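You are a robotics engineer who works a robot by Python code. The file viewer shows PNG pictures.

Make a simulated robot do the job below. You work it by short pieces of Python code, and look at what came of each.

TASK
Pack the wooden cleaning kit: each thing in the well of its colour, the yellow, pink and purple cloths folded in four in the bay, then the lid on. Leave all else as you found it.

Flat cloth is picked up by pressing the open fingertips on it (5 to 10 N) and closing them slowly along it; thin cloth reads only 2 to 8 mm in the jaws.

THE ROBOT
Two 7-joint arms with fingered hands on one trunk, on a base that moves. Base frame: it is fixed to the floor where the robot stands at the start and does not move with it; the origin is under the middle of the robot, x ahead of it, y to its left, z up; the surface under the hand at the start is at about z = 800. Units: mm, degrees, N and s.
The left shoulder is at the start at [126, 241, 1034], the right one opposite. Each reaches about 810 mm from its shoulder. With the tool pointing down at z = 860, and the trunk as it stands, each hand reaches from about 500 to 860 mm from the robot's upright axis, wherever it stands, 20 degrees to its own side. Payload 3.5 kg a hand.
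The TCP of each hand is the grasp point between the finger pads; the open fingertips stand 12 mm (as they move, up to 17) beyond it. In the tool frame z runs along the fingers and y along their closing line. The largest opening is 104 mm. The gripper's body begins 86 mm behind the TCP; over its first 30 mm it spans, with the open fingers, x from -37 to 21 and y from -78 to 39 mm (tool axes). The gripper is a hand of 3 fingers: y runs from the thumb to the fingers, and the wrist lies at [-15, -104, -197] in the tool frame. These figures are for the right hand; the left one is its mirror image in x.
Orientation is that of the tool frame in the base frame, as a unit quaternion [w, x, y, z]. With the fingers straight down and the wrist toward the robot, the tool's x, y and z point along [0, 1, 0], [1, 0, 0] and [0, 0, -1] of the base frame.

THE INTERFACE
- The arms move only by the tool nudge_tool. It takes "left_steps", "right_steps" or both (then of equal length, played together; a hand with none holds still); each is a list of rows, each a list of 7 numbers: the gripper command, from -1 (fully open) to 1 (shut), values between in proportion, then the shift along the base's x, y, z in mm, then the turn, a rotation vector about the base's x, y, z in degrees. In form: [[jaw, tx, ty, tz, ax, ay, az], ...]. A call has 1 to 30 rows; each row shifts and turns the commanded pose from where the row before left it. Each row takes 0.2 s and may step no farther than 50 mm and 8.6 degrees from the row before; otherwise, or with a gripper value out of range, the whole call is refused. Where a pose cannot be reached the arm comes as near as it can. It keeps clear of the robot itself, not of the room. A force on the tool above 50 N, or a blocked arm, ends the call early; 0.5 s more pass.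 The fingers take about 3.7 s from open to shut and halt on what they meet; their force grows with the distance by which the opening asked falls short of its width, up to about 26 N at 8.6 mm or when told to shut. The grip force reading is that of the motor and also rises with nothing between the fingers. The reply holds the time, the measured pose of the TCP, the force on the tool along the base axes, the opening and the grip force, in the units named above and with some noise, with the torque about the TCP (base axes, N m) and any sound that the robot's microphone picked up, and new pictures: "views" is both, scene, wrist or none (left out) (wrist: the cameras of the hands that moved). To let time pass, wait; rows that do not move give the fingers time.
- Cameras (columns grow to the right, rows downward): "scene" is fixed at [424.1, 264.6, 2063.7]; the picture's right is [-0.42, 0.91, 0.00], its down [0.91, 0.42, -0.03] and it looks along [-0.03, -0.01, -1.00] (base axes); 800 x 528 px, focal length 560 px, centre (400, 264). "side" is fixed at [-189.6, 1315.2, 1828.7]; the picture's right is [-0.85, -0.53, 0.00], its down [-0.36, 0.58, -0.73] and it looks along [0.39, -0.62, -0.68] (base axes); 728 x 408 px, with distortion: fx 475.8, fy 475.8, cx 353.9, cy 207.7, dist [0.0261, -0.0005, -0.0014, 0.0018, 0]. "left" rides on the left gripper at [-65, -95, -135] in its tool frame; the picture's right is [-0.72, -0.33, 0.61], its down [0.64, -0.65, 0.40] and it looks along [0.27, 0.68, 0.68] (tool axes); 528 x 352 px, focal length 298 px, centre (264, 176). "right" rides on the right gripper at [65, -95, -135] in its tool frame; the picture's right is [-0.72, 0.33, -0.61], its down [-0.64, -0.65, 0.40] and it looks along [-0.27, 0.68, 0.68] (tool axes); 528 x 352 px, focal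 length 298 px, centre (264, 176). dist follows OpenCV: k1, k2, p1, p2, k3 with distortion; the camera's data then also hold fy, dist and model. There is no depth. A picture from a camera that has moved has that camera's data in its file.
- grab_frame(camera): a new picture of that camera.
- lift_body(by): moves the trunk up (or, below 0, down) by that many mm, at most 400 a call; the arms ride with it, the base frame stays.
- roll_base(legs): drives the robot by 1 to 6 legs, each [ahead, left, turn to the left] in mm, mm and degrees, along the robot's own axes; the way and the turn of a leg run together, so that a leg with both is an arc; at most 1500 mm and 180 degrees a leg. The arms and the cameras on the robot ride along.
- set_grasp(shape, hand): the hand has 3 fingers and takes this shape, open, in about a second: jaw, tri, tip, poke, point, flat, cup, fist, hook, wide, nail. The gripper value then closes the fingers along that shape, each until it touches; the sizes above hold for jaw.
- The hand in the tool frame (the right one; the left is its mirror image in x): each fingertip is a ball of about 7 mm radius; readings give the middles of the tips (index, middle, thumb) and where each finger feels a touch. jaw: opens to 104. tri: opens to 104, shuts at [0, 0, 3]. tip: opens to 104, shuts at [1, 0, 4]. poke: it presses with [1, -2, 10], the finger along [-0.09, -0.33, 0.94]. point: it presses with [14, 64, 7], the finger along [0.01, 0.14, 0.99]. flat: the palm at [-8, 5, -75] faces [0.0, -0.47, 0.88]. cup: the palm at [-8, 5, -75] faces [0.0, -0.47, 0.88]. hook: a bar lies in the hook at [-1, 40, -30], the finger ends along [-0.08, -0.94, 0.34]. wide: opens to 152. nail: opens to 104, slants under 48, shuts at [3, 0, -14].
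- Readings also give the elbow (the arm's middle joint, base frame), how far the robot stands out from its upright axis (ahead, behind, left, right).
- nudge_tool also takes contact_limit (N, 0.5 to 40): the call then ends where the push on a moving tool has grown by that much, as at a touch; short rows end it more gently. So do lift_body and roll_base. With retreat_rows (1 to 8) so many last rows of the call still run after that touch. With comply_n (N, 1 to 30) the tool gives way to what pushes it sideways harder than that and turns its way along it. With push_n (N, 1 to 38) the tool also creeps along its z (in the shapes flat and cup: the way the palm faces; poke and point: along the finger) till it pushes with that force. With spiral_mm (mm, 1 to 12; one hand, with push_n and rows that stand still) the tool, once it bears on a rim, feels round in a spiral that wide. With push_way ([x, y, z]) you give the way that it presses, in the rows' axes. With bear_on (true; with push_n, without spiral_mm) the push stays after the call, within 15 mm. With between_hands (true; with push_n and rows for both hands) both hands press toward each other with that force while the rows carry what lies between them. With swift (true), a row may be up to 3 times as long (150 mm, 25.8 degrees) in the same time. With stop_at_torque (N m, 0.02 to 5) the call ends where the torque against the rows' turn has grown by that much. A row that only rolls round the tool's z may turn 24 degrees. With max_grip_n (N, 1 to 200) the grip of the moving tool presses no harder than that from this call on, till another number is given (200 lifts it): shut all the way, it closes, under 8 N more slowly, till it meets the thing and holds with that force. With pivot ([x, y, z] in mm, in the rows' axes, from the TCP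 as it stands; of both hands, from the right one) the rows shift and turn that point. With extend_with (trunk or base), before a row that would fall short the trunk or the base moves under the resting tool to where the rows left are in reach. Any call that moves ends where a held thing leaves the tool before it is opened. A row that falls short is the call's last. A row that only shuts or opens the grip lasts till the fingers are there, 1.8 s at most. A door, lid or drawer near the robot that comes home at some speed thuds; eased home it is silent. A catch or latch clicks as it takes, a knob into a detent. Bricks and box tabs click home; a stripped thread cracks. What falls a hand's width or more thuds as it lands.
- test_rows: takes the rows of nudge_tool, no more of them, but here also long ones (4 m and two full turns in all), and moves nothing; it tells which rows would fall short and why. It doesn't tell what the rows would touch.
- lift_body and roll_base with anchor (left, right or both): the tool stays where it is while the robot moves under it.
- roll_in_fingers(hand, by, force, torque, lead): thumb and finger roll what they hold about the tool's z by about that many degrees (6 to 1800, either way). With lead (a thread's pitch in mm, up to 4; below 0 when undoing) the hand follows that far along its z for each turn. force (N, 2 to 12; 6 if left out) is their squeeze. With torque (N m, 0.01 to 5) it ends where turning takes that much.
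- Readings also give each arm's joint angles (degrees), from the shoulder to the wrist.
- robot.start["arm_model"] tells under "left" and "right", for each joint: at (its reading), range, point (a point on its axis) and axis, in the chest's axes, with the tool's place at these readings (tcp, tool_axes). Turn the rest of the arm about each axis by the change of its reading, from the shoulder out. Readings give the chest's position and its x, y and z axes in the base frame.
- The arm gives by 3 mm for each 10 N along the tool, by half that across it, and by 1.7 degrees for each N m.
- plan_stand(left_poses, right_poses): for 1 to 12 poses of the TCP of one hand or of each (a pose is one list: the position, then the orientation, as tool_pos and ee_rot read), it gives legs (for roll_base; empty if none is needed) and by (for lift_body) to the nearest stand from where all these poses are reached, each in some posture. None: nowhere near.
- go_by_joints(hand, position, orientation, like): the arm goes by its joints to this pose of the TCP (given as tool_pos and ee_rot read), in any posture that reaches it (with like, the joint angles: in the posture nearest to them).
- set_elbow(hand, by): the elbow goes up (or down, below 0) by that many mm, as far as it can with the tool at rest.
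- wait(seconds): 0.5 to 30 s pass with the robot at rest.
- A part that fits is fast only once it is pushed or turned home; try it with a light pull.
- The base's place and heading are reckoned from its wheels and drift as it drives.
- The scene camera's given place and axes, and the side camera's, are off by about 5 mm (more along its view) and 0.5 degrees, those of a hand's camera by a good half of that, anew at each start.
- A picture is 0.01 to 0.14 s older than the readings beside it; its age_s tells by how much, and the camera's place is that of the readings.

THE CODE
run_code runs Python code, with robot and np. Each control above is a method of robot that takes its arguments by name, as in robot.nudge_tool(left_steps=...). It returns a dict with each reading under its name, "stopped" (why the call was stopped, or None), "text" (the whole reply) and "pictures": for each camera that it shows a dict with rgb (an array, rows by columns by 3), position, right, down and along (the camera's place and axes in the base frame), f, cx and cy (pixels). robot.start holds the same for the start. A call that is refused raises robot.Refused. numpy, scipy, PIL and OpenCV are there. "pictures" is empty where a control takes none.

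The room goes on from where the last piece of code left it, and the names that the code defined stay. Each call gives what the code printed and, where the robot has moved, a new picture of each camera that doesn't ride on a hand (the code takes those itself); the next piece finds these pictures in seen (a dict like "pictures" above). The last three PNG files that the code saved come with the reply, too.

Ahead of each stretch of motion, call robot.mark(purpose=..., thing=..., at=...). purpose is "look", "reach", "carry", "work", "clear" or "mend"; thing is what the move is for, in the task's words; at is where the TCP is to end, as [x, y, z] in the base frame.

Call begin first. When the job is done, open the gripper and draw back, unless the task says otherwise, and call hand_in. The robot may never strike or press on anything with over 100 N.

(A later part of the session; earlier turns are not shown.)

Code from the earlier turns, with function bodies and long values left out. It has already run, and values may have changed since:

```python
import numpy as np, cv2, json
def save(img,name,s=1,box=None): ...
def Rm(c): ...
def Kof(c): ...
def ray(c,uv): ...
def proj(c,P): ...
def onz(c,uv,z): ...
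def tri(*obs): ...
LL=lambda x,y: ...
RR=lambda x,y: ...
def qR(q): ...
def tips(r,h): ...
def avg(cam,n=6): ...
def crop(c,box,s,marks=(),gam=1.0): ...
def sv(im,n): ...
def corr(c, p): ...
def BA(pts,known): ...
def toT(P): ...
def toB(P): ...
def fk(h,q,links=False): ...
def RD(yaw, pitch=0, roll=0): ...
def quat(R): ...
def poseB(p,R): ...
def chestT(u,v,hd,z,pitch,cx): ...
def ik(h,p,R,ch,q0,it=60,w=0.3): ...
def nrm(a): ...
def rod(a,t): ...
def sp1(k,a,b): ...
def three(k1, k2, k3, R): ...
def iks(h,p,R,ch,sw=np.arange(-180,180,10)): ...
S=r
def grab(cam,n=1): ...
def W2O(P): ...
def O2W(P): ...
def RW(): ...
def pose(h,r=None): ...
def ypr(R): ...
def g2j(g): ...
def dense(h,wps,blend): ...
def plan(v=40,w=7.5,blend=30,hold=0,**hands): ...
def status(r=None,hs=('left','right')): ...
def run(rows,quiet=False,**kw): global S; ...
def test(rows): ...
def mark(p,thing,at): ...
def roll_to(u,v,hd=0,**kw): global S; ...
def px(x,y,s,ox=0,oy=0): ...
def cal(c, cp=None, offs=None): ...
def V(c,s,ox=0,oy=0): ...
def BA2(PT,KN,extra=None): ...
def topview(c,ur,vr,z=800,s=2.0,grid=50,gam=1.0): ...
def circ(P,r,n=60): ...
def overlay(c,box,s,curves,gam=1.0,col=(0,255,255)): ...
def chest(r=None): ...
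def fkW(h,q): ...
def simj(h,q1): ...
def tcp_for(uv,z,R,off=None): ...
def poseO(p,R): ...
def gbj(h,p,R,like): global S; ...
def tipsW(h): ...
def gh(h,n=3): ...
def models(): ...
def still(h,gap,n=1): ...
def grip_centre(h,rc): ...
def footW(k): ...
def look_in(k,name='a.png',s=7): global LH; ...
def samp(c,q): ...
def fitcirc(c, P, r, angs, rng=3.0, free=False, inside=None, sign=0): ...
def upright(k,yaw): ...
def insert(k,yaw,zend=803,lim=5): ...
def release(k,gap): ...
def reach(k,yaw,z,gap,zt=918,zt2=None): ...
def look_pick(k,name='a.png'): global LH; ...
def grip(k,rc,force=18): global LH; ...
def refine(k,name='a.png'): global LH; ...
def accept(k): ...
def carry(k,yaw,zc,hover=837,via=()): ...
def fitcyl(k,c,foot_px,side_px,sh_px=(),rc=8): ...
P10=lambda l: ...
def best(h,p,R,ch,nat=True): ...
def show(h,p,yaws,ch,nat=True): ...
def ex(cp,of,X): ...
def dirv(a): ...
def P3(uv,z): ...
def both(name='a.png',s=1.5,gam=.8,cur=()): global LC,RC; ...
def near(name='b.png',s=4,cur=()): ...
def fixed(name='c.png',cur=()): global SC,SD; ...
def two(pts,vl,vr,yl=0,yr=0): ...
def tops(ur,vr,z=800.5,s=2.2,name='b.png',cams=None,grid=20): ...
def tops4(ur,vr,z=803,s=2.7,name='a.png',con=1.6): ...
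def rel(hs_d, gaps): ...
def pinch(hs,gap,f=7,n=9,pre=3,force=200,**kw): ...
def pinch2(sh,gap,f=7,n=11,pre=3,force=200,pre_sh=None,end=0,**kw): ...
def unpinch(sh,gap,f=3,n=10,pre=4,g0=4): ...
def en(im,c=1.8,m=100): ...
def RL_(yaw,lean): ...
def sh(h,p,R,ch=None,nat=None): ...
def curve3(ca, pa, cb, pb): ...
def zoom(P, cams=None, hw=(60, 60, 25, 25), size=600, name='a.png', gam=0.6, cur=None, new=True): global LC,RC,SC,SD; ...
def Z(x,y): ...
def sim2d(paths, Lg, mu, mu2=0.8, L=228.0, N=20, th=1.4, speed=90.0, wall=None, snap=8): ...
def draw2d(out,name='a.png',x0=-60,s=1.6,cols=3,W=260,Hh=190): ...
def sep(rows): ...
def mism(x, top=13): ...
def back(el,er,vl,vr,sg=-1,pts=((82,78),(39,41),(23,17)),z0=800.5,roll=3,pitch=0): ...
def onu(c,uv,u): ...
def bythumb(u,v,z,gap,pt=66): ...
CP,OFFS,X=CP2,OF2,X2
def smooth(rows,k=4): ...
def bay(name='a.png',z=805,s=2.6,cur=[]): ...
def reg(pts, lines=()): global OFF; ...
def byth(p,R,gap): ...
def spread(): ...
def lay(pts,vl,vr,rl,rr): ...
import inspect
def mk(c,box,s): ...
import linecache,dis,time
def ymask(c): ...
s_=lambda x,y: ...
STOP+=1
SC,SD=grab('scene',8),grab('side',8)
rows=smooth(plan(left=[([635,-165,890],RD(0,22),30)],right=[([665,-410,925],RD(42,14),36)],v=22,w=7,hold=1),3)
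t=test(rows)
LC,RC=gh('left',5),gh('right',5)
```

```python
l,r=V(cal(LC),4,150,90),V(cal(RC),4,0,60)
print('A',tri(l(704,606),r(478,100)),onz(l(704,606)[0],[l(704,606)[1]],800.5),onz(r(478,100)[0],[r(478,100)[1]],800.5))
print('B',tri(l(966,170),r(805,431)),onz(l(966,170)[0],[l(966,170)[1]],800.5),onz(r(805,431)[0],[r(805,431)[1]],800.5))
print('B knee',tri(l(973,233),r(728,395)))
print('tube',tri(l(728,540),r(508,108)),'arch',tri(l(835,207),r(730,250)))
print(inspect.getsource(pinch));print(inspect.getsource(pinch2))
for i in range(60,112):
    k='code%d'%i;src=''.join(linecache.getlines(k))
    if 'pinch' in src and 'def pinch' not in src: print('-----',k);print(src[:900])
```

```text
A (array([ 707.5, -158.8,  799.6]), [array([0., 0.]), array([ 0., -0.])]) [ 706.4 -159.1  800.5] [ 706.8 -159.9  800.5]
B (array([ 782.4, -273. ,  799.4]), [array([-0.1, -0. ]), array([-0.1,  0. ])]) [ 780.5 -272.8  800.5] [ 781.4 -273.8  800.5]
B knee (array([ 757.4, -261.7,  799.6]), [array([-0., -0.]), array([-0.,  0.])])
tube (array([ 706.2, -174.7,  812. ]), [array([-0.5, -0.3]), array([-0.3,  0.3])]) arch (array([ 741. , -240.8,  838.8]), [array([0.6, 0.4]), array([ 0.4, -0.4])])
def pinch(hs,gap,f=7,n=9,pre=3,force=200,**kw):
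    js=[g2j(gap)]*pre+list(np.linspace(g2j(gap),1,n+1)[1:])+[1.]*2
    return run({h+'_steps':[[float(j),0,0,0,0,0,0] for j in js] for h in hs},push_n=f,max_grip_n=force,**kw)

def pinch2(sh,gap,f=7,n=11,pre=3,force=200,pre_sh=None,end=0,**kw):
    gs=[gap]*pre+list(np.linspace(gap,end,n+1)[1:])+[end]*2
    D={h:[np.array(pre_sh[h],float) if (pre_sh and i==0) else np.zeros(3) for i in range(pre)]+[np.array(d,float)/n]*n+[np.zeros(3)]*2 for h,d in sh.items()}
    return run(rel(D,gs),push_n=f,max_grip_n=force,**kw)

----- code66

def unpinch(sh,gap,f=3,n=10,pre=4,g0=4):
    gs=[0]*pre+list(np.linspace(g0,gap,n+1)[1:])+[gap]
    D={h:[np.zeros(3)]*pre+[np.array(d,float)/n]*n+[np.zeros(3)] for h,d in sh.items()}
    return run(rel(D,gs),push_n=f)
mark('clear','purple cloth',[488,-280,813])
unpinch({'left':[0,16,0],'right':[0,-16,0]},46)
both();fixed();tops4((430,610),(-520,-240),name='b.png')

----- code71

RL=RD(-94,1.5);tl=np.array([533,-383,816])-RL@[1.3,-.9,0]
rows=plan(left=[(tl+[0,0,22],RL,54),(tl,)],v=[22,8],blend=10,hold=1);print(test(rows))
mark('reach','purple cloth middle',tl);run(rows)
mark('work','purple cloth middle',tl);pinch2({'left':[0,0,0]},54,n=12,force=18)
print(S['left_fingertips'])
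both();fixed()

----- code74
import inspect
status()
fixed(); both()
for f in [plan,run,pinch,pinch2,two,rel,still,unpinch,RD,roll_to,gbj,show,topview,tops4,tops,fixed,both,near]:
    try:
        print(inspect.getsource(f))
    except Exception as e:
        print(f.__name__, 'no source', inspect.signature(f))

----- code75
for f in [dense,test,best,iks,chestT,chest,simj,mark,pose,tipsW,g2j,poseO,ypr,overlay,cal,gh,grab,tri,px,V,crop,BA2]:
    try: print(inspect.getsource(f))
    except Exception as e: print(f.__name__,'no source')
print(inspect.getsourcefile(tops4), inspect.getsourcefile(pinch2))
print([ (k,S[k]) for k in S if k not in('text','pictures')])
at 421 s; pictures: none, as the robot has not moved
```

```python
a=crop(LC,(335,120,410,205),11,gam=.6);b=crop(RC,(140,100,230,185),11,gam=.6)
sv(np.hstack([a,b]),'a.png')
pa=[(770,492),(820,458),(860,425),(888,380),(894,335),(865,290),(838,255),(832,215),(845,207),(880,210),(920,205),(945,215),(973,233)]
pb=[(508,108),(520,125),(570,235),(620,288),(655,298),(680,285),(700,262),(720,251),(737,255),(738,275),(735,330),(745,352),(728,395)]
for q in curve3(cal(LC),[l(*q)[1] for q in pa],cal(RC),[r(*q)[1] for q in pb]): print(q)
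```

```text
([799.3, -171.2, 743.1], np.float64(0.02))
([767.0, -194.3, 766.6], np.float64(0.02))
([724.1, -212.1, 800.3], np.float64(0.0))
([732.3, -223.5, 799.3], np.float64(0.01))
([737.6, -231.4, 804.5], np.float64(0.03))
([742.4, -233.4, 816.3], np.float64(0.0))
([743.5, -234.1, 827.8], np.float64(0.01))
([745.9, -239.1, 835.5], np.float64(0.34))
([744.1, -242.3, 836.1], np.float64(0.0))
([747.4, -248.0, 827.5], np.float64(0.0))
([748.4, -255.5, 821.0], np.float64(0.01))
([755.5, -259.1, 810.0], np.float64(0.02))
([711.1, -256.4, 831.0], np.float64(0.0))
at 421 s; pictures: a.png
```

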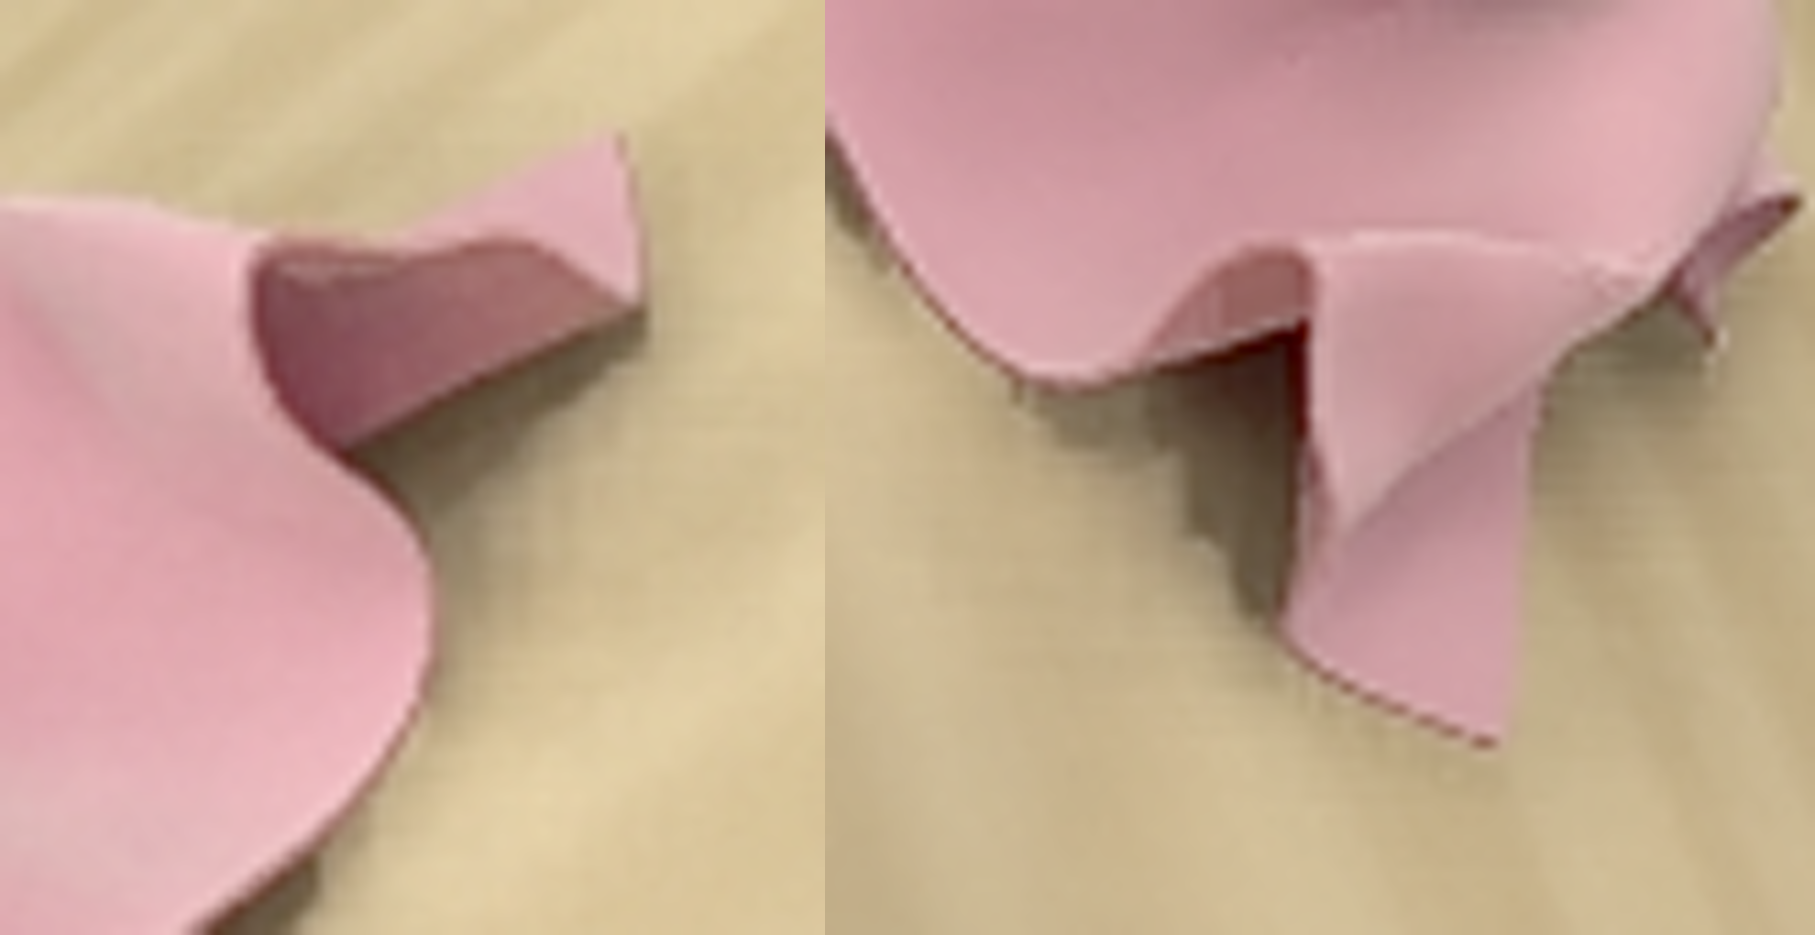

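```python
print('lobe apex',tri(l(730,195),r(858,260)))
print('valley',tri(l(660,385),r(730,183)))
print('ridge',tri(l(515,298),r(835,90)))
for q in[(865,285),(920,258)]: print('right wall base',onz(l(*q)[0],[l(*q)[1]],800))
for q in[(690,290),(735,277)]: print('left wall base',onz(r(*q)[0],[r(*q)[1]],800))
print('B hem 2',onz(r(820,305)[0],[r(820,305)[1]],800.5),'far corner',onz(r(885,287)[0],[r(885,287)[1]],800.5))
def lowest(p,R):
    pts=np.array([[0,-78,-86],[0,-78,-116],[-15,-104,-197],[65,-95,-135],[0,-68,-60]]);return (p+pts@R.T)[:,2].round()
for y,pt in((40,42),(45,48),(55,48)):
    w=byth([759,-235,812],RD(y,pt),44);print(w[0].round(),lowest(*w[:2]))
    print(test(plan(right=[byth([735,-257,816],RD(y,pt),44),w,byth([795,-280,822],RD(y+10,pt),20)])))
```

```text
lobe apex (array([ 804.9, -223.5,  829. ]), [array([-0.5, -0.3]), array([-0.4,  0.4])])
valley (array([ 788.6, -173.5,  805.6]), [array([-0.4, -0.3]), array([-0.3,  0.3])])
ridge (array([ 814.1, -157.2,  845.1]), [array([-0.1, -0.1]), array([-0.1,  0.1])])
right wall base [ 769.2 -234.4  800. ]
right wall base [ 762.9 -248.8  800. ]
left wall base [ 758.6 -221.5  800. ]
left wall base [ 779.6 -212.   800. ]
B hem 2 [ 813.3 -218.1  800.5] far corner [ 853.3 -202.3  800.5]
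[ 775. -222.  835.] [846. 869. 911. 871. 834.]
right hand would fall short: row 6, 7, 8, 9 (row 6: the arm is stretched; short by 33.0 mm and 5.0 degrees; the last pose is in reach with the trunk moved by -200.0 mm; with extend_with the robot looks for a place from which the rows are in reach)
right fingertips at the last pose, as now bent (base frame): [[839.0, 138.0, 850.0], [855.0, 134.0, 850.0], [836.0, 100.0, 818.0]]
[ 772. -222.  837.] [836. 856. 891. 856. 826.]
right hand would fall short: row 5, 6, 7, 8, 9 (row 5: the arm is stretched; short by 6.0 mm and 1.0 degrees; the last pose is in reach with the trunk moved by -200.0 mm; with extend_with the robot looks for a place from which the rows are in reach)
right fingertips at the last pose, as now bent (base frame): [[835.0, 135.0, 853.0], [852.0, 132.0, 853.0], [836.0, 100.0, 817.0]]
[ 769. -220.  837.] [836. 856. 891. 856. 826.]
right hand would fall short: row 5, 6, 7, 8, 9 (row 5: the arm is stretched; short by 19.0 mm and 3.0 degrees; the last pose is in reach with the trunk moved by -250.0 mm; with extend_with the robot looks for a place from which the rows are in reach)
right fingertips at the last pose, as now bent (base frame): [[830.0, 134.0, 853.0], [847.0, 134.0, 853.0], [837.0, 100.0, 817.0]]
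at 421 s; pictures: scene, side
```

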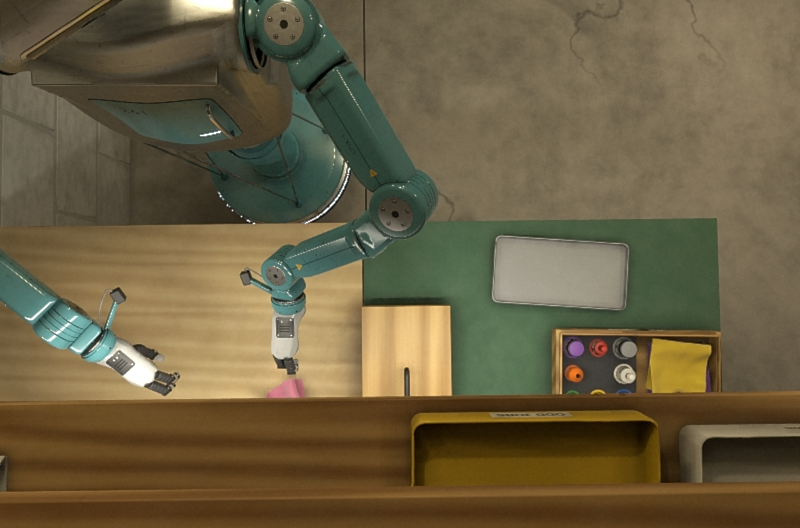

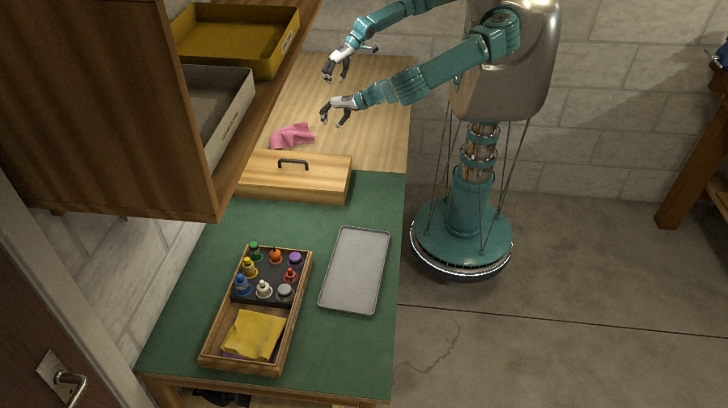

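```python
RG=RD(22,40)
rows=smooth(plan(left=[byth([690,-245,850],RD(15,34),30),byth([729,-250,823],RG,30)],right=[([630,-470,935],RD(28,8,25),40),([600,-495,940],RD(15,4,50),40)],v=[20,13],blend=20,hold=1),3)
t=test(rows);print(len(rows['left_steps']),t)
print(test(plan(left=[byth([729,-250,823],RG,30),byth([761,-237,823],RG,30),([770,-234,840],RG,0)])))
```

```text
14 every row is in reach
left fingertips at the last pose, as now bent (base frame): [[792.0, 124.0, 851.0], [779.0, 136.0, 851.0], [765.0, 103.0, 824.0]]
right fingertips at the last pose, as now bent (base frame): [[772.0, -153.0, 944.0], [780.0, -160.0, 931.0], [738.0, -189.0, 936.0]]
left hand would fall short: row 5, 6 (row 5: the arm is stretched; short by 7.0 mm and 1.0 degrees; the last pose is in reach with the trunk moved by -100.0 mm; with extend_with the robot looks for a place from which the rows are in reach)
left fingertips at the last pose, as now bent (base frame): [[811.0, 145.0, 851.0], [798.0, 157.0, 851.0], [784.0, 123.0, 823.0]]
at 421 s; pictures: scene, side
```

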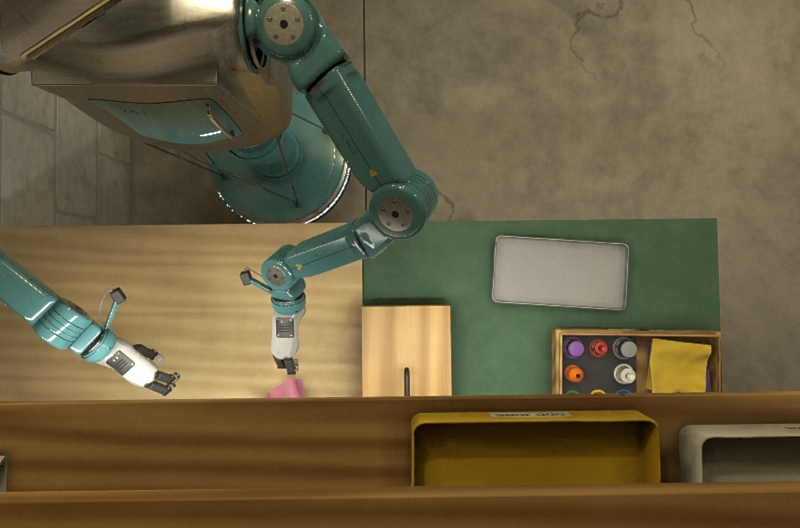

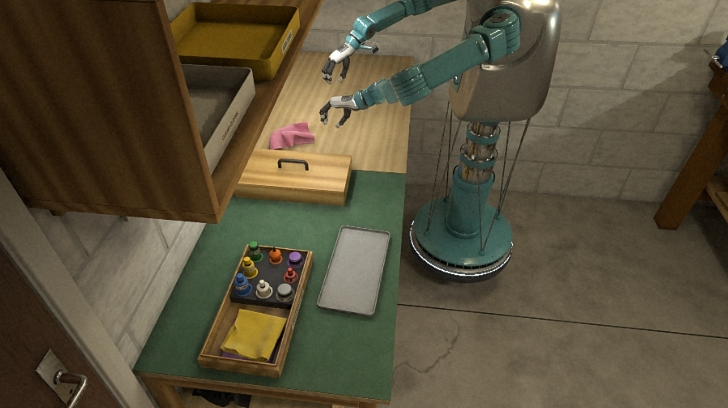

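```python
for RG in (RD(20,33),RD(15,35),RD(18,35,-12)):
    t=test(plan(left=[byth([729,-250,823],RG,30),byth([762,-237,823],RG,30),byth([766,-236,826],RG,14)]));print(t[:160])
```

```text
left hand would fall short: row 6 (row 6: the arm is stretched; short by 8.0 mm and 0.0 degrees; the last pose is in reach with the trunk moved by -100.0 mm; wi
every row is in reach
left fingertips at the last pose, as now bent (base frame): [[818.0, 147.0, 846.0], [807.0, 160.0, 846.0], [787.0, 127.0, 822.0]]
every row is in reach
left fingertips at the last pose, as now bent (base frame): [[817.0, 148.0, 847.0], [807.0, 161.0, 845.0], [787.0, 127.0, 822.0]]
at 421 s; pictures: scene, side
```

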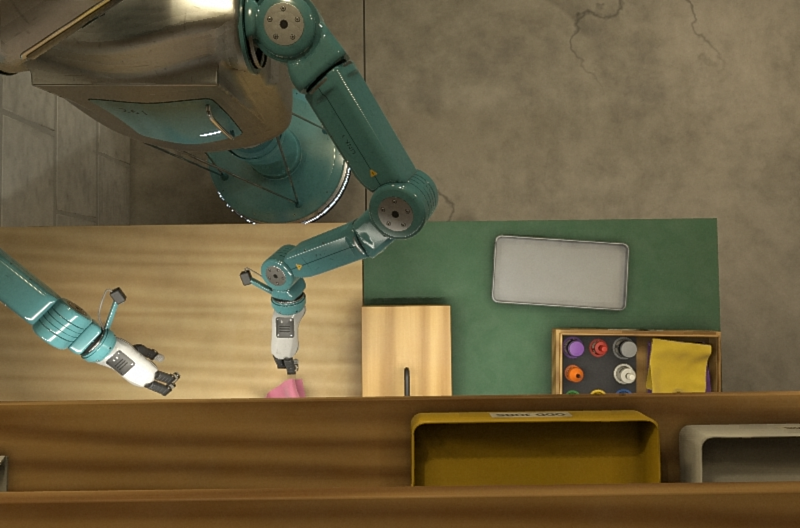

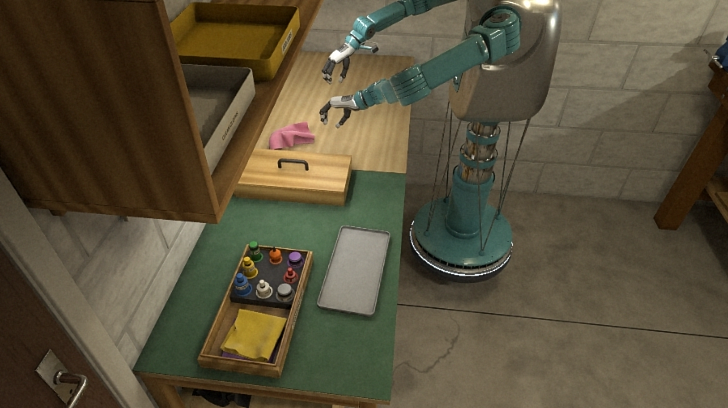

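```python
RG=RD(14,36,-5)
rows=smooth(plan(left=[byth([690,-245,850],RD(10,32,-3),30),byth([729,-249,823],RG,30)],right=[([630,-470,935],RD(28,8,25),40),([600,-495,940],RD(15,4,50),40)],v=[20,13],blend=20,hold=1),3)
t=test(rows);print(len(rows['left_steps']),t)
if 'short' not in t:
    mark('reach','pink cloth hem',[770,-235,840]);run(rows)
print(tipsW('left'))
hem=[[732.3,-223.5,799.3],[737.6,-231.4,804.5],[742.4,-233.4,816.3],[743.5,-234.1,827.8],[745,-240,836],[747.4,-248,827.5],[748.4,-255.5,821],[755.5,-259,810],[757.4,-261.7,799.6],[782.4,-273,799.4]]
zoom([747,-243,822],hw=(70,70),size=700,cur=[hem,[[761,-237.5,823]]])
```

```text
14 every row is in reach
left fingertips at the last pose, as now bent (base frame): [[796.0, 122.0, 849.0], [785.0, 136.0, 848.0], [764.0, 104.0, 824.0]]
right fingertips at the last pose, as now bent (base frame): [[772.0, -153.0, 944.0], [780.0, -160.0, 931.0], [738.0, -189.0, 936.0]]
left [ 745.7 -244.9  839. ] ypr [14.  35.8 -5.1] gap 29.5 grip 0.1 F [-0.4  0.2 -0.3] q [64, 4, -108, 48, -13, -57, 125] el [ 382. -102. 1099.]
right [ 600.7 -494.9  940. ] ypr [15.2  4.  50.1] gap 37.4 grip 0.0 F [ 2.9 -1.   0.3] q [46, 49, -58, 84, 114, -33, -3] el [ 285. -791. 1110.]
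  t 423.4 stopped: None ["left joints allow a turn about the tool's z of: [70.0, -30.0]", "right joints allow a turn about the tool's z of: [10.0, -60.0]"]
[[ 766.6 -246.3  848.6]
 [ 763.4 -229.4  847.7]
 [ 730.  -248.7  823.5]]
at 423 s; pictures: scene, side, a.png
```

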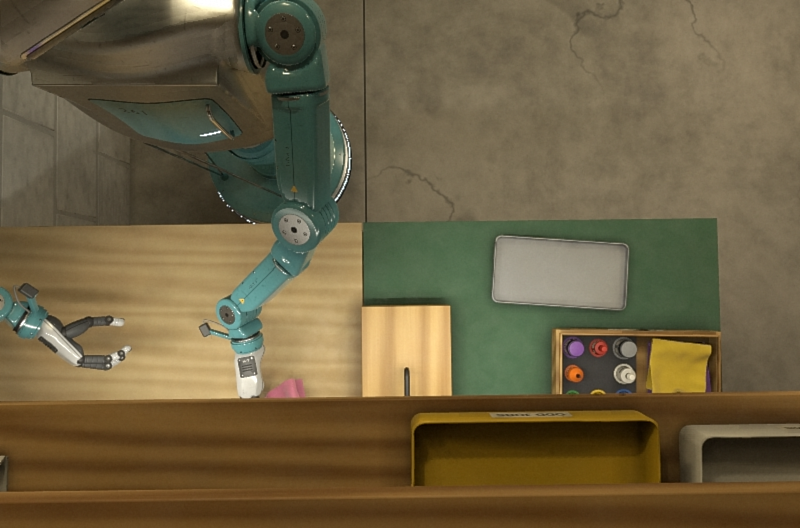

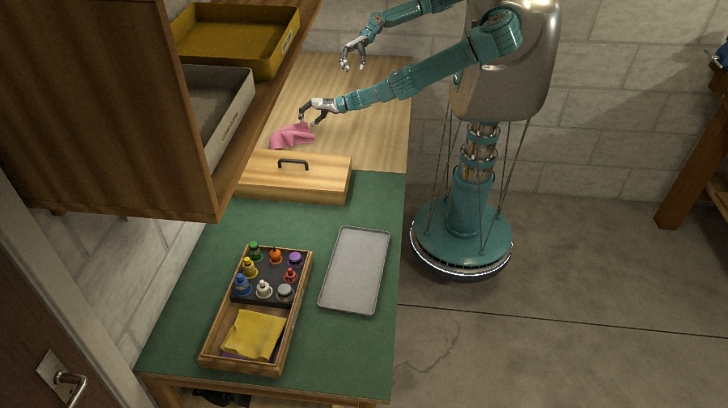

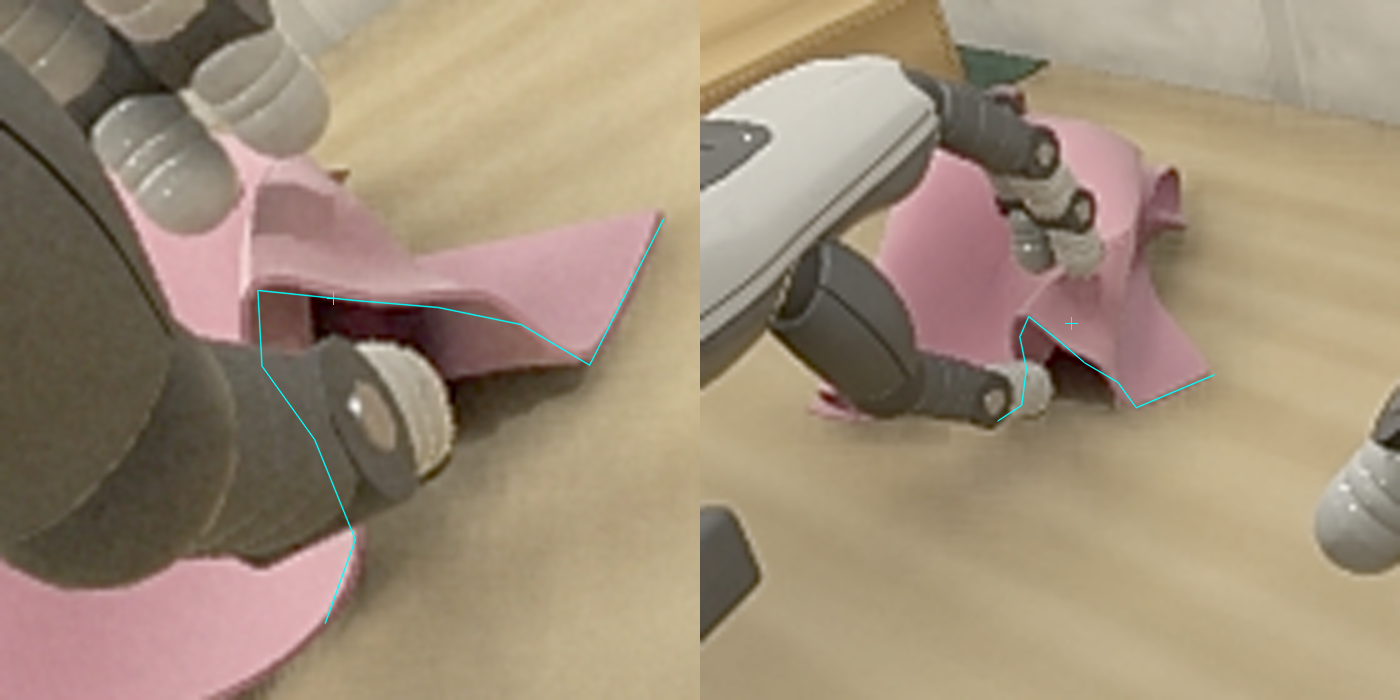

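```python
rows=plan(left=[byth([745,-243.5,820.5],RG,30),byth([762,-238.5,821],RG,26),byth([763,-238.5,826],RG,14),byth([764,-238.5,830],RG,0)],v=[8,7,3,2.5],blend=4)
rows['left_steps']+=[[1.,0,0,0,0,0,0]]
t=test(rows);print(len(rows['left_steps']),t)
if 'short' not in t:
    mark('reach','pink cloth hem',[769,-237,837]);run(rows,max_grip_n=18);print(S['left_fingertips'])
zoom([760,-243,826],hw=(70,70),size=700,cur=[])
```

```text
10 every row is in reach
left fingertips at the last pose, as now bent (base frame): [[813.0, 139.0, 848.0], [803.0, 153.0, 847.0], [782.0, 121.0, 822.0]]
left [ 768.7 -237.   837.4] ypr [14.  35.9 -5.1] gap 0.0 grip 5.9 F [-0.2  0.5 -1.1] q [64, 0, -107, 35, -14, -49, 126] el [ 380. -125. 1097.]
  t 425.9 stopped: None ["left joints allow a turn about the tool's z of: [60.0, -10.0]"]
[[-7.7, 4.0, 4.0], [11.4, 0.7, 5.2], [0.0, -10.0, 4.4]]
at 426 s; pictures: scene, side, a.png
```

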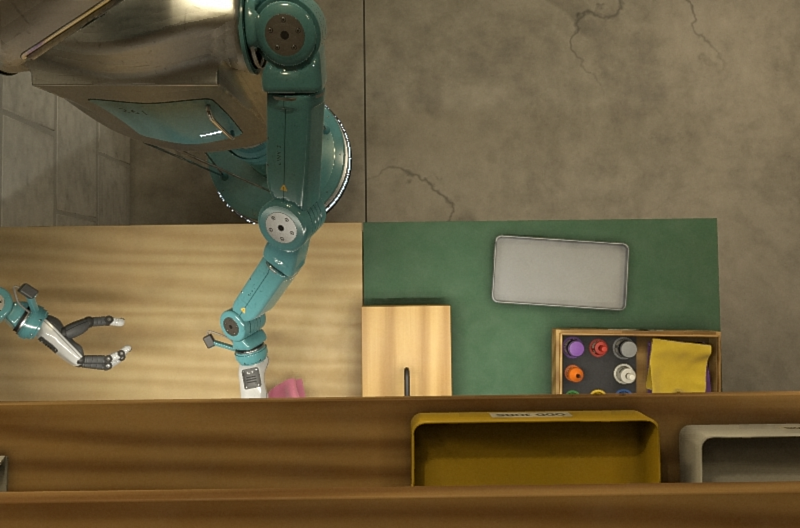

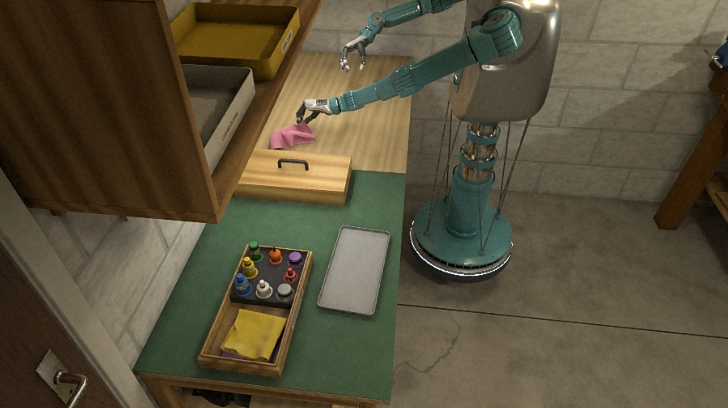

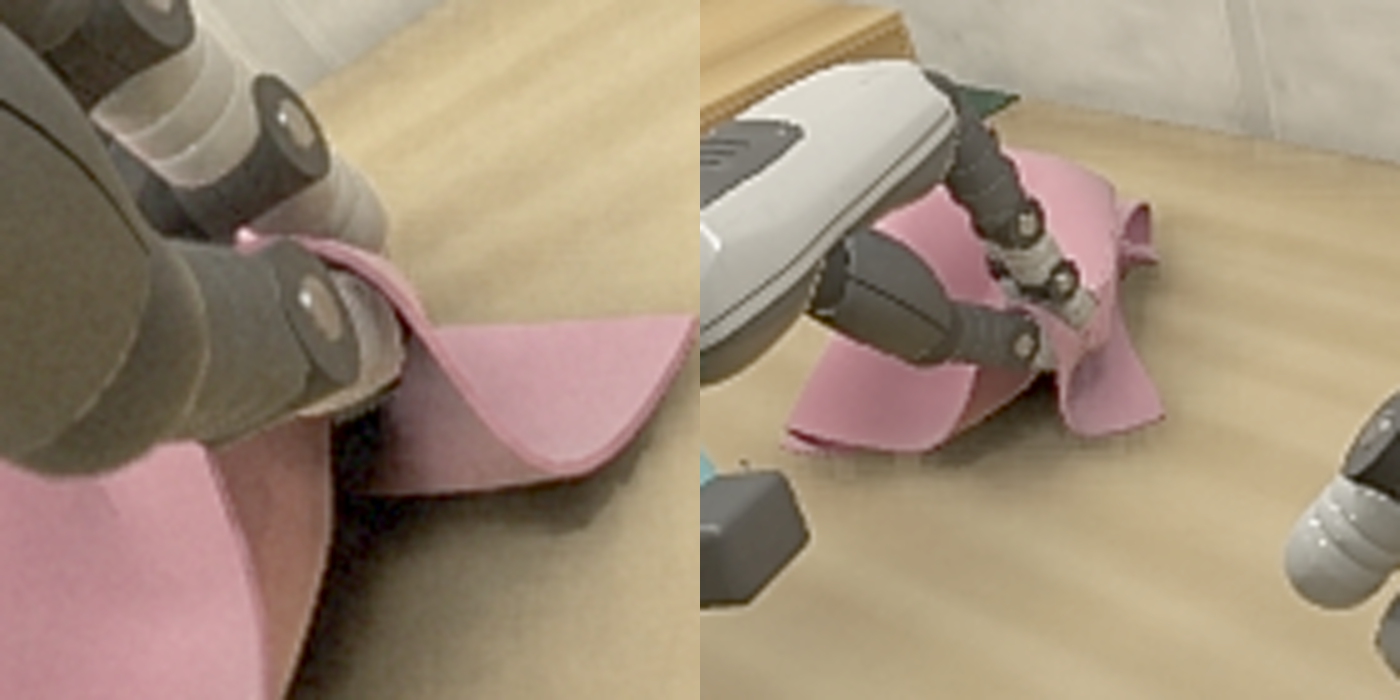

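```python
rows=smooth(plan(left=[([760,-243,875],RD(12,28,-5)),([690,-300,965],RD(4,10,-5)),([625,-335,1000],RD(0,0,-5))],v=[14,22,20],blend=25,hold=1),3)
rows['left_steps']=[[1.,0,0,0,0,0,0]]+rows['left_steps']
t=test(rows);print(len(rows['left_steps']),t)
if 'short' not in t:
    mark('carry','pink cloth',[625,-335,1000]);run(rows)
time.sleep(.6)
zoom([625,-370,960],hw=(130,130,50,45),size=600,cur=[])
```

```text
18 every row is in reach
left fingertips at the last pose, as now bent (base frame): [[715.0, -25.0, 997.0], [705.0, -10.0, 994.0], [700.0, -25.0, 995.0]]
left [ 624.7 -335.  1000.3] ypr [-0.   0.1 -4.7] gap 0.0 grip 18.1 F [0.9 0.7 0.2] q [89, 16, -95, 91, 48, -72, 85] el [ 422.  -43. 1229.]
  t 429.9 stopped: None ["left joints allow a turn about the tool's z of: [110.0, -80.0]"]
at 431 s; pictures: scene, side, a.png
```

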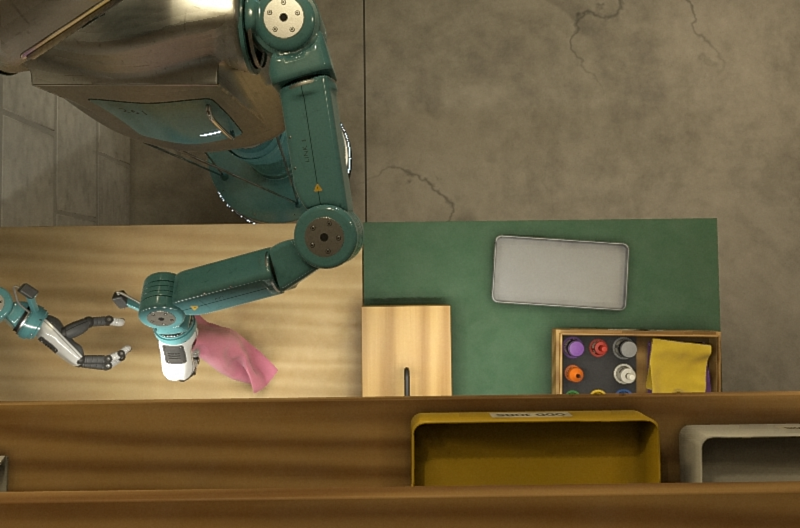

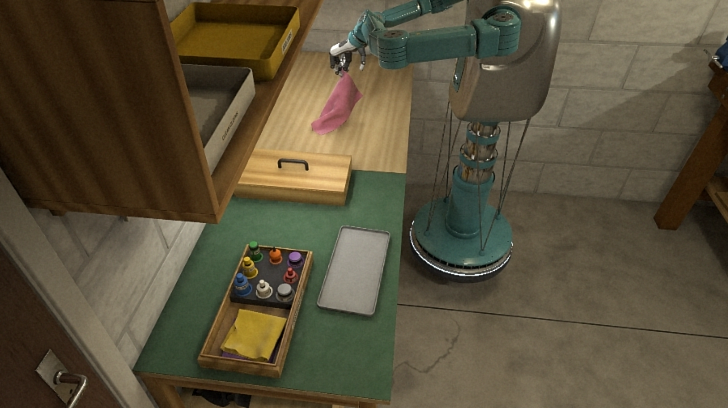

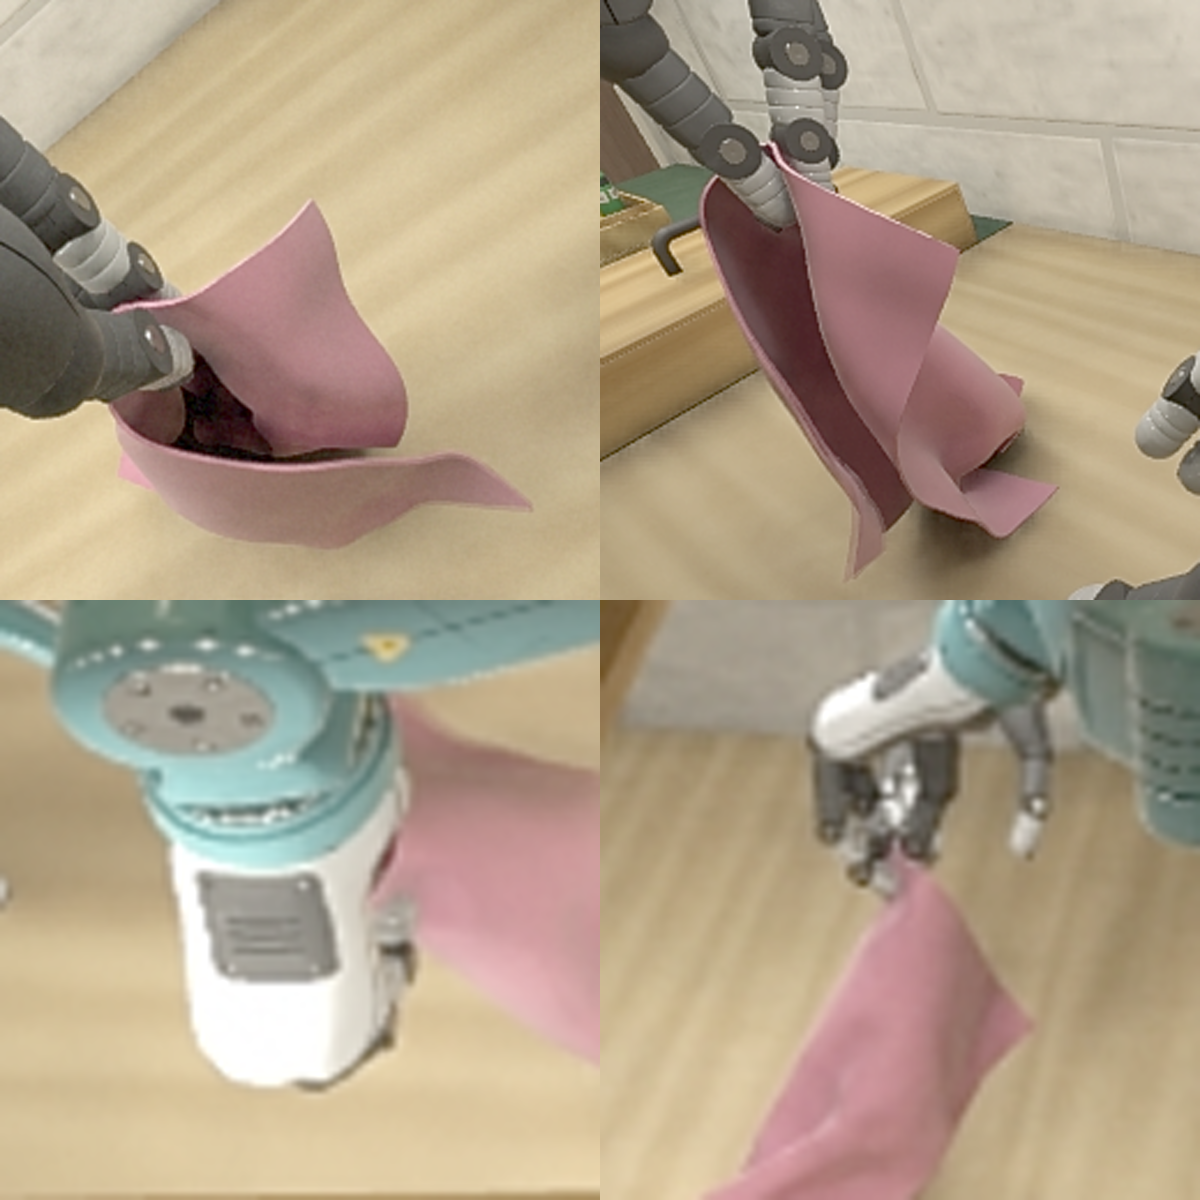

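```python
B,e=tri(Z(311,200),Z(958,251));print('B',B,e)
A,e=tri(Z(532,510),Z(848,580));print('A',A,e)
cl,cr=Z(0,0)[0],Z(700,0)[0]
print('top hem',curve3(cl,[Z(*q)[1] for q in[(280,232),(240,265),(200,292),(160,303)]],cr,[Z(*q)[1] for q in[(958,251),(900,225),(850,203),(800,175),(775,148)]]))
print('side hem',curve3(cl,[Z(*q)[1] for q in[(325,230),(340,275),(360,318),(400,368)]],cr,[Z(*q)[1] for q in[(958,251),(945,300),(925,350),(905,400),(897,450),(905,485)]]))
print('D',onz(cr,[Z(1058,487)[1]],801))
```

```text
B [ 640.7 -389.5  975.1] [array([0.1, 0.2]), array([ 0.1, -0.1])]
A [ 562.4 -383.7  889.1] [array([2.4, 3.5]), array([ 2.5, -2.3])]
top hem [([629.3, -378.2, 988.3], np.float64(0.02)), ([621.5, -366.3, 998.7], np.float64(0.01)), ([617.4, -355.9, 1006.1], np.float64(0.65)), ([620.9, -345.8, 1006.8], np.float64(0.01))]
side hem [([635.5, -387.4, 966.6], np.float64(0.03)), ([628.0, -382.7, 953.9], np.float64(0.02)), ([618.9, -379.4, 942.7], np.float64(0.01)), ([605.1, -379.5, 929.9], np.float64(0.03))]
D [ 682.6 -337.7  801. ]
at 431 s; pictures: none, as the robot has not moved
```

```python
RG=RD(12,0,48);Bp=np.array([617,-382,975.]);G=Bp-RG@[-14,0,-13];pre=G-RG[:,2]*62;print(G,pre)
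rows=smooth(plan(left=[([640,-330,1000],RD(-40,0,-5))],right=[(pre,RG,34)],v=14,w=6,hold=2),3)
t=test(rows);print(len(rows['left_steps']),t)
if 'short' not in t:
    mark('reach','pink cloth corner',G);run(rows)
time.sleep(.5)
zoom(Bp,hw=(90,90,40,35),size=600,cur=[])
```

```text
[ 613.  -363.4  976.7] [ 622.6 -408.5 1018.2]
14 every row is in reach
left fingertips at the last pose, as now bent (base frame): [[720.0, -15.0, 997.0], [722.0, 1.0, 995.0], [712.0, -6.0, 996.0]]
right fingertips at the last pose, as now bent (base frame): [[756.0, -65.0, 1020.0], [763.0, -74.0, 1008.0], [716.0, -103.0, 1016.0]]
left [ 640.6 -329.8 1000.3] ypr [-39.7   0.2  -5.1] gap 0.0 grip 18.1 F [ 1.2 -0.3  0.5] q [89, 21, -94, 81, 75, -47, 26] el [ 416.  -14. 1230.]
right [ 622.  -408.7 1018.3] ypr [12.1  0.3 48. ] gap 33.1 grip 0.1 F [ 2.4 -1.  -0.6] q [67, 44, -73, 94, 86, -31, 43] el [ 343. -769. 1158.]
  t 435.0 stopped: None ['left_mean force: [1.04, 0.47, 0.07]', 'right_mean force: [2.62, 0.32, -0.18]', "left joints allow a turn about the tool's z of: [60.0, -110.0]", "right joints allow a turn about the tool's z of: [130.0, 0.0]"]
at 435 s; pictures: scene, side, a.png
```

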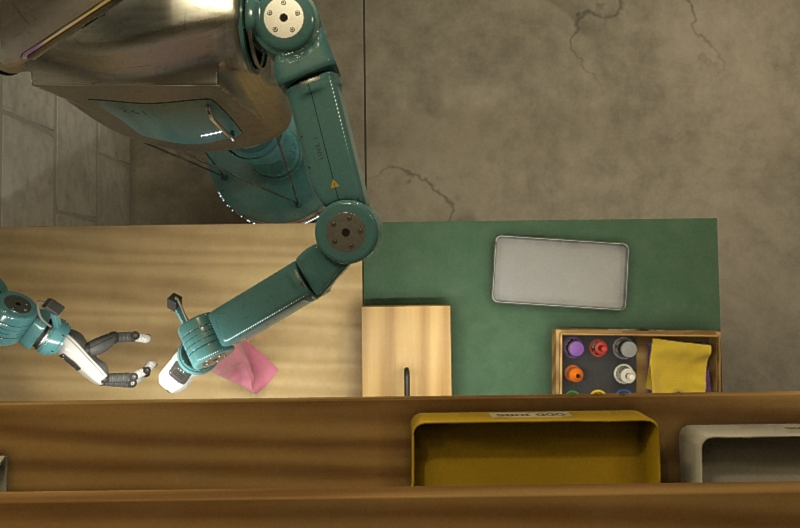

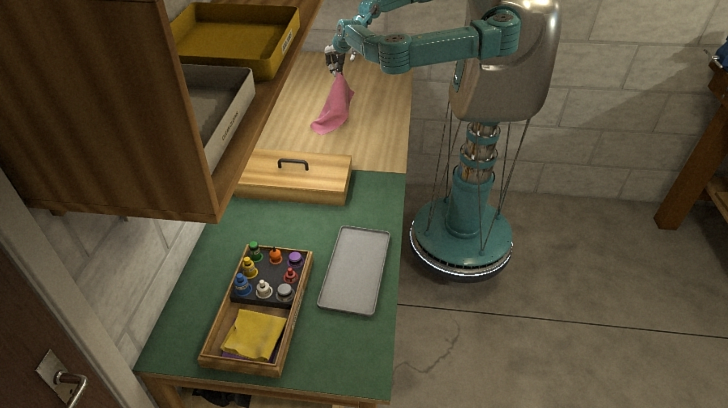

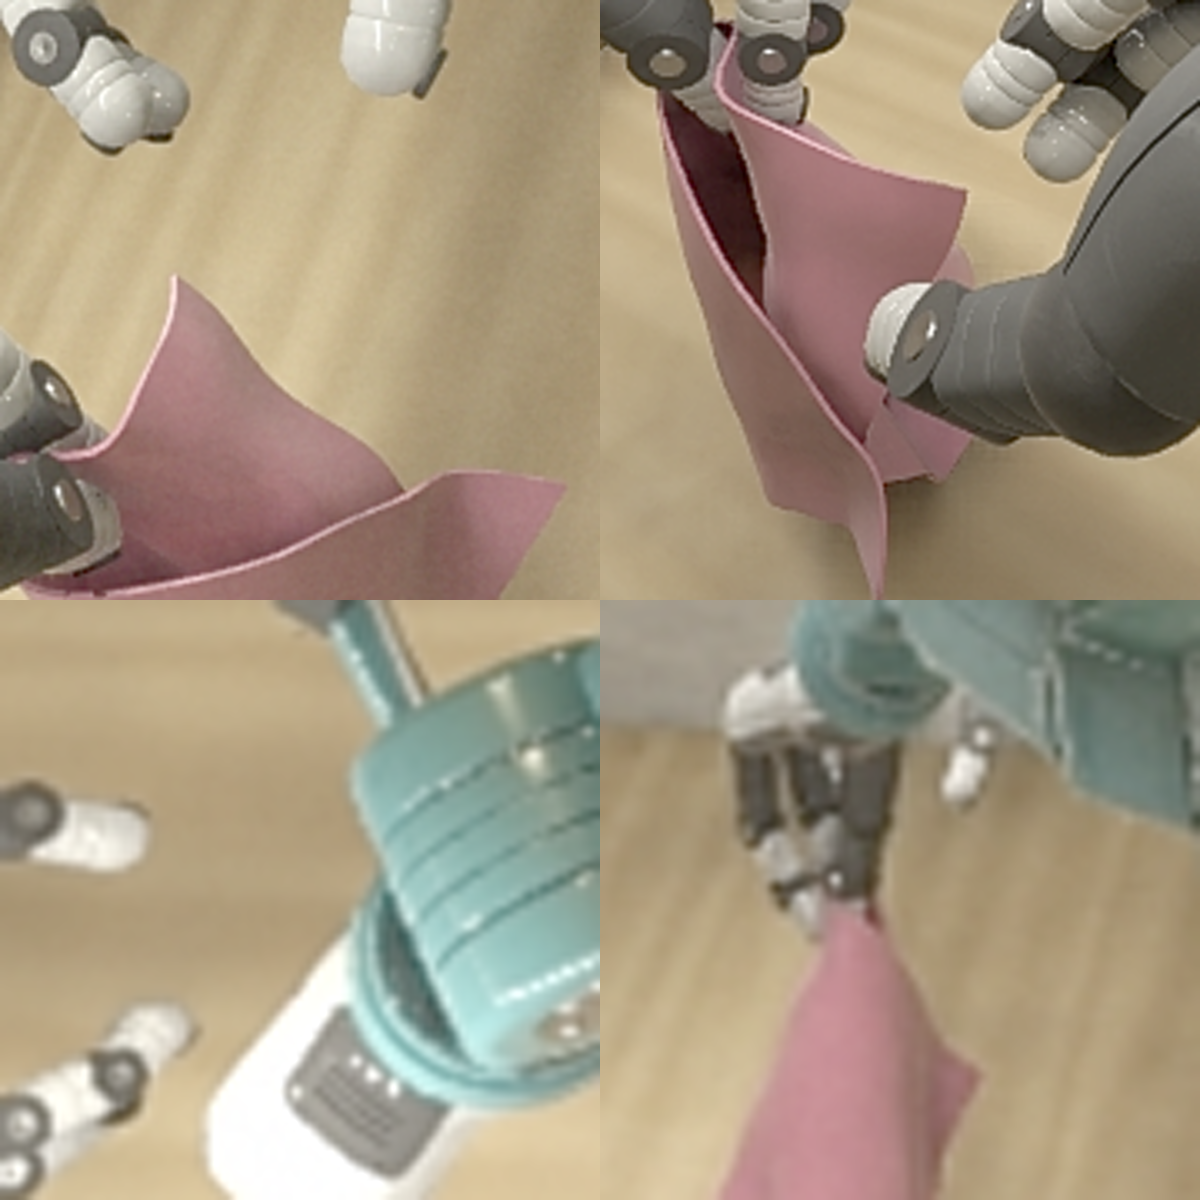

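```python
B,e=tri(Z(175,275),Z(967,190));print('B',B,e)
cl,cr=Z(0,0)[0],Z(700,0)[0]
T1=[q[0] for q in curve3(cl,[Z(*q)[1] for q in[(170,325),(150,375),(125,425),(95,455)]],cr,[Z(*q)[1] for q in[(967,190),(910,176),(850,157),(790,132),(735,108),(718,85),(730,40)]])]
T2=[q[0] for q in curve3(cl,[Z(*q)[1] for q in[(210,305),(245,350),(280,390)]],cr,[Z(*q)[1] for q in[(967,190),(958,235),(945,262),(930,290),(900,340)]])]
print(T1,T2)
pL,RL=pose('left');print(tipsW('left'))
for RG in (RD(12,0,48),RD(18,0,60)):
    G=B-RG@[-13,0,-13];print(G,((np.array([B]+T1+T2)-G)@RG).round(1), 'left tips',((tipsW('left')-G)@RG).round(1))
```

```text
B [ 643.4 -381.6  981.6] [array([-0.5, -0.1]), array([-0.2,  0.5])]
[[629.6, -364.1, 997.8], [635.3, -356.8, 988.8], [630.8, -344.1, 996.7], [626.2, -335.0, 1008.4]] [[639.0, -380.3, 971.2], [634.3, -375.9, 959.5], [628.6, -371.8, 949.6]]
[[ 637.8 -335.4  996.8]
 [ 646.9 -322.7  995.2]
 [ 634.7 -324.7  996.1]]
[ 639.6 -363.6  982.6] [[-13.   -0.  -13. ]
 [ 12.4  -9.9  -9. ]
 [  9.7  -2.8   1.5]
 [ 24.5  -4.5   6.1]
 [ 39.8  -7.1   5.6]
 [-19.3  -4.   -4.4]
 [-24.4  -7.7   7.3]
 [-28.3 -12.4  17.8]] left tips [[29.3  4.2 11.2]
 [35.2 15.7 20.2]
 [36.3  3.3 20. ]]
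[ 637.9 -364.7  986.4] [[-13.   -0.  -13. ]
 [ 11.5  -7.7  -3. ]
 [  6.3  -0.    6. ]
 [ 19.8  -0.4  13.7]
 [ 35.   -2.   16.6]
 [-20.7  -3.8  -5.6]
 [-28.   -6.9   5.2]
 [-33.8 -11.   15. ]] left tips [[23.   9.  18.9]
 [26.3 21.5 27.8]
 [28.   9.3 28.9]]
at 435 s; pictures: none, as the robot has not moved
```

```python
RG=RD(14,0,43);G=B-RG@[-9,3.5,-16];print(G)
rows=plan(right=[(G-RG[:,2]*22,RG,28),(G,RG,20)],v=[12,8],blend=5);rows['right_steps']+=[[1.,0,0,0,0,0,0]]*2
t=test(rows);print(len(rows['right_steps']),t)
if 'short' not in t:
    mark('reach','pink cloth corner',G);run(rows,max_grip_n=18);print(S['right_fingertips'])
zoom(G,hw=(70,70),size=700,cur=[])
```

```text
[ 635.8 -365.5  976. ]
10 every row is in reach
right fingertips at the last pose, as now bent (base frame): [[746.0, -22.0, 977.0], [754.0, -31.0, 966.0], [712.0, -57.0, 974.0]]
right [ 635.9 -365.5  975.9] ypr [13.7 -0.2 42.7] gap 0.0 grip 17.7 F [ 2.  -0.7  0. ] q [67, 34, -77, 85, 77, -32, 45] el [ 370. -725. 1144.]
  t 438.5 stopped: None ['left_mean force: [1.13, 0.44, 0.1]', 'right_mean force: [2.36, 0.36, -0.13]', "right joints allow a turn about the tool's z of: [110.0, 0.0]"]
[[6.6, 2.4, 4.8], [-10.4, 0.1, 2.6], [0.6, -6.1, 3.6]]
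at 439 s; pictures: scene, side, a.png
```

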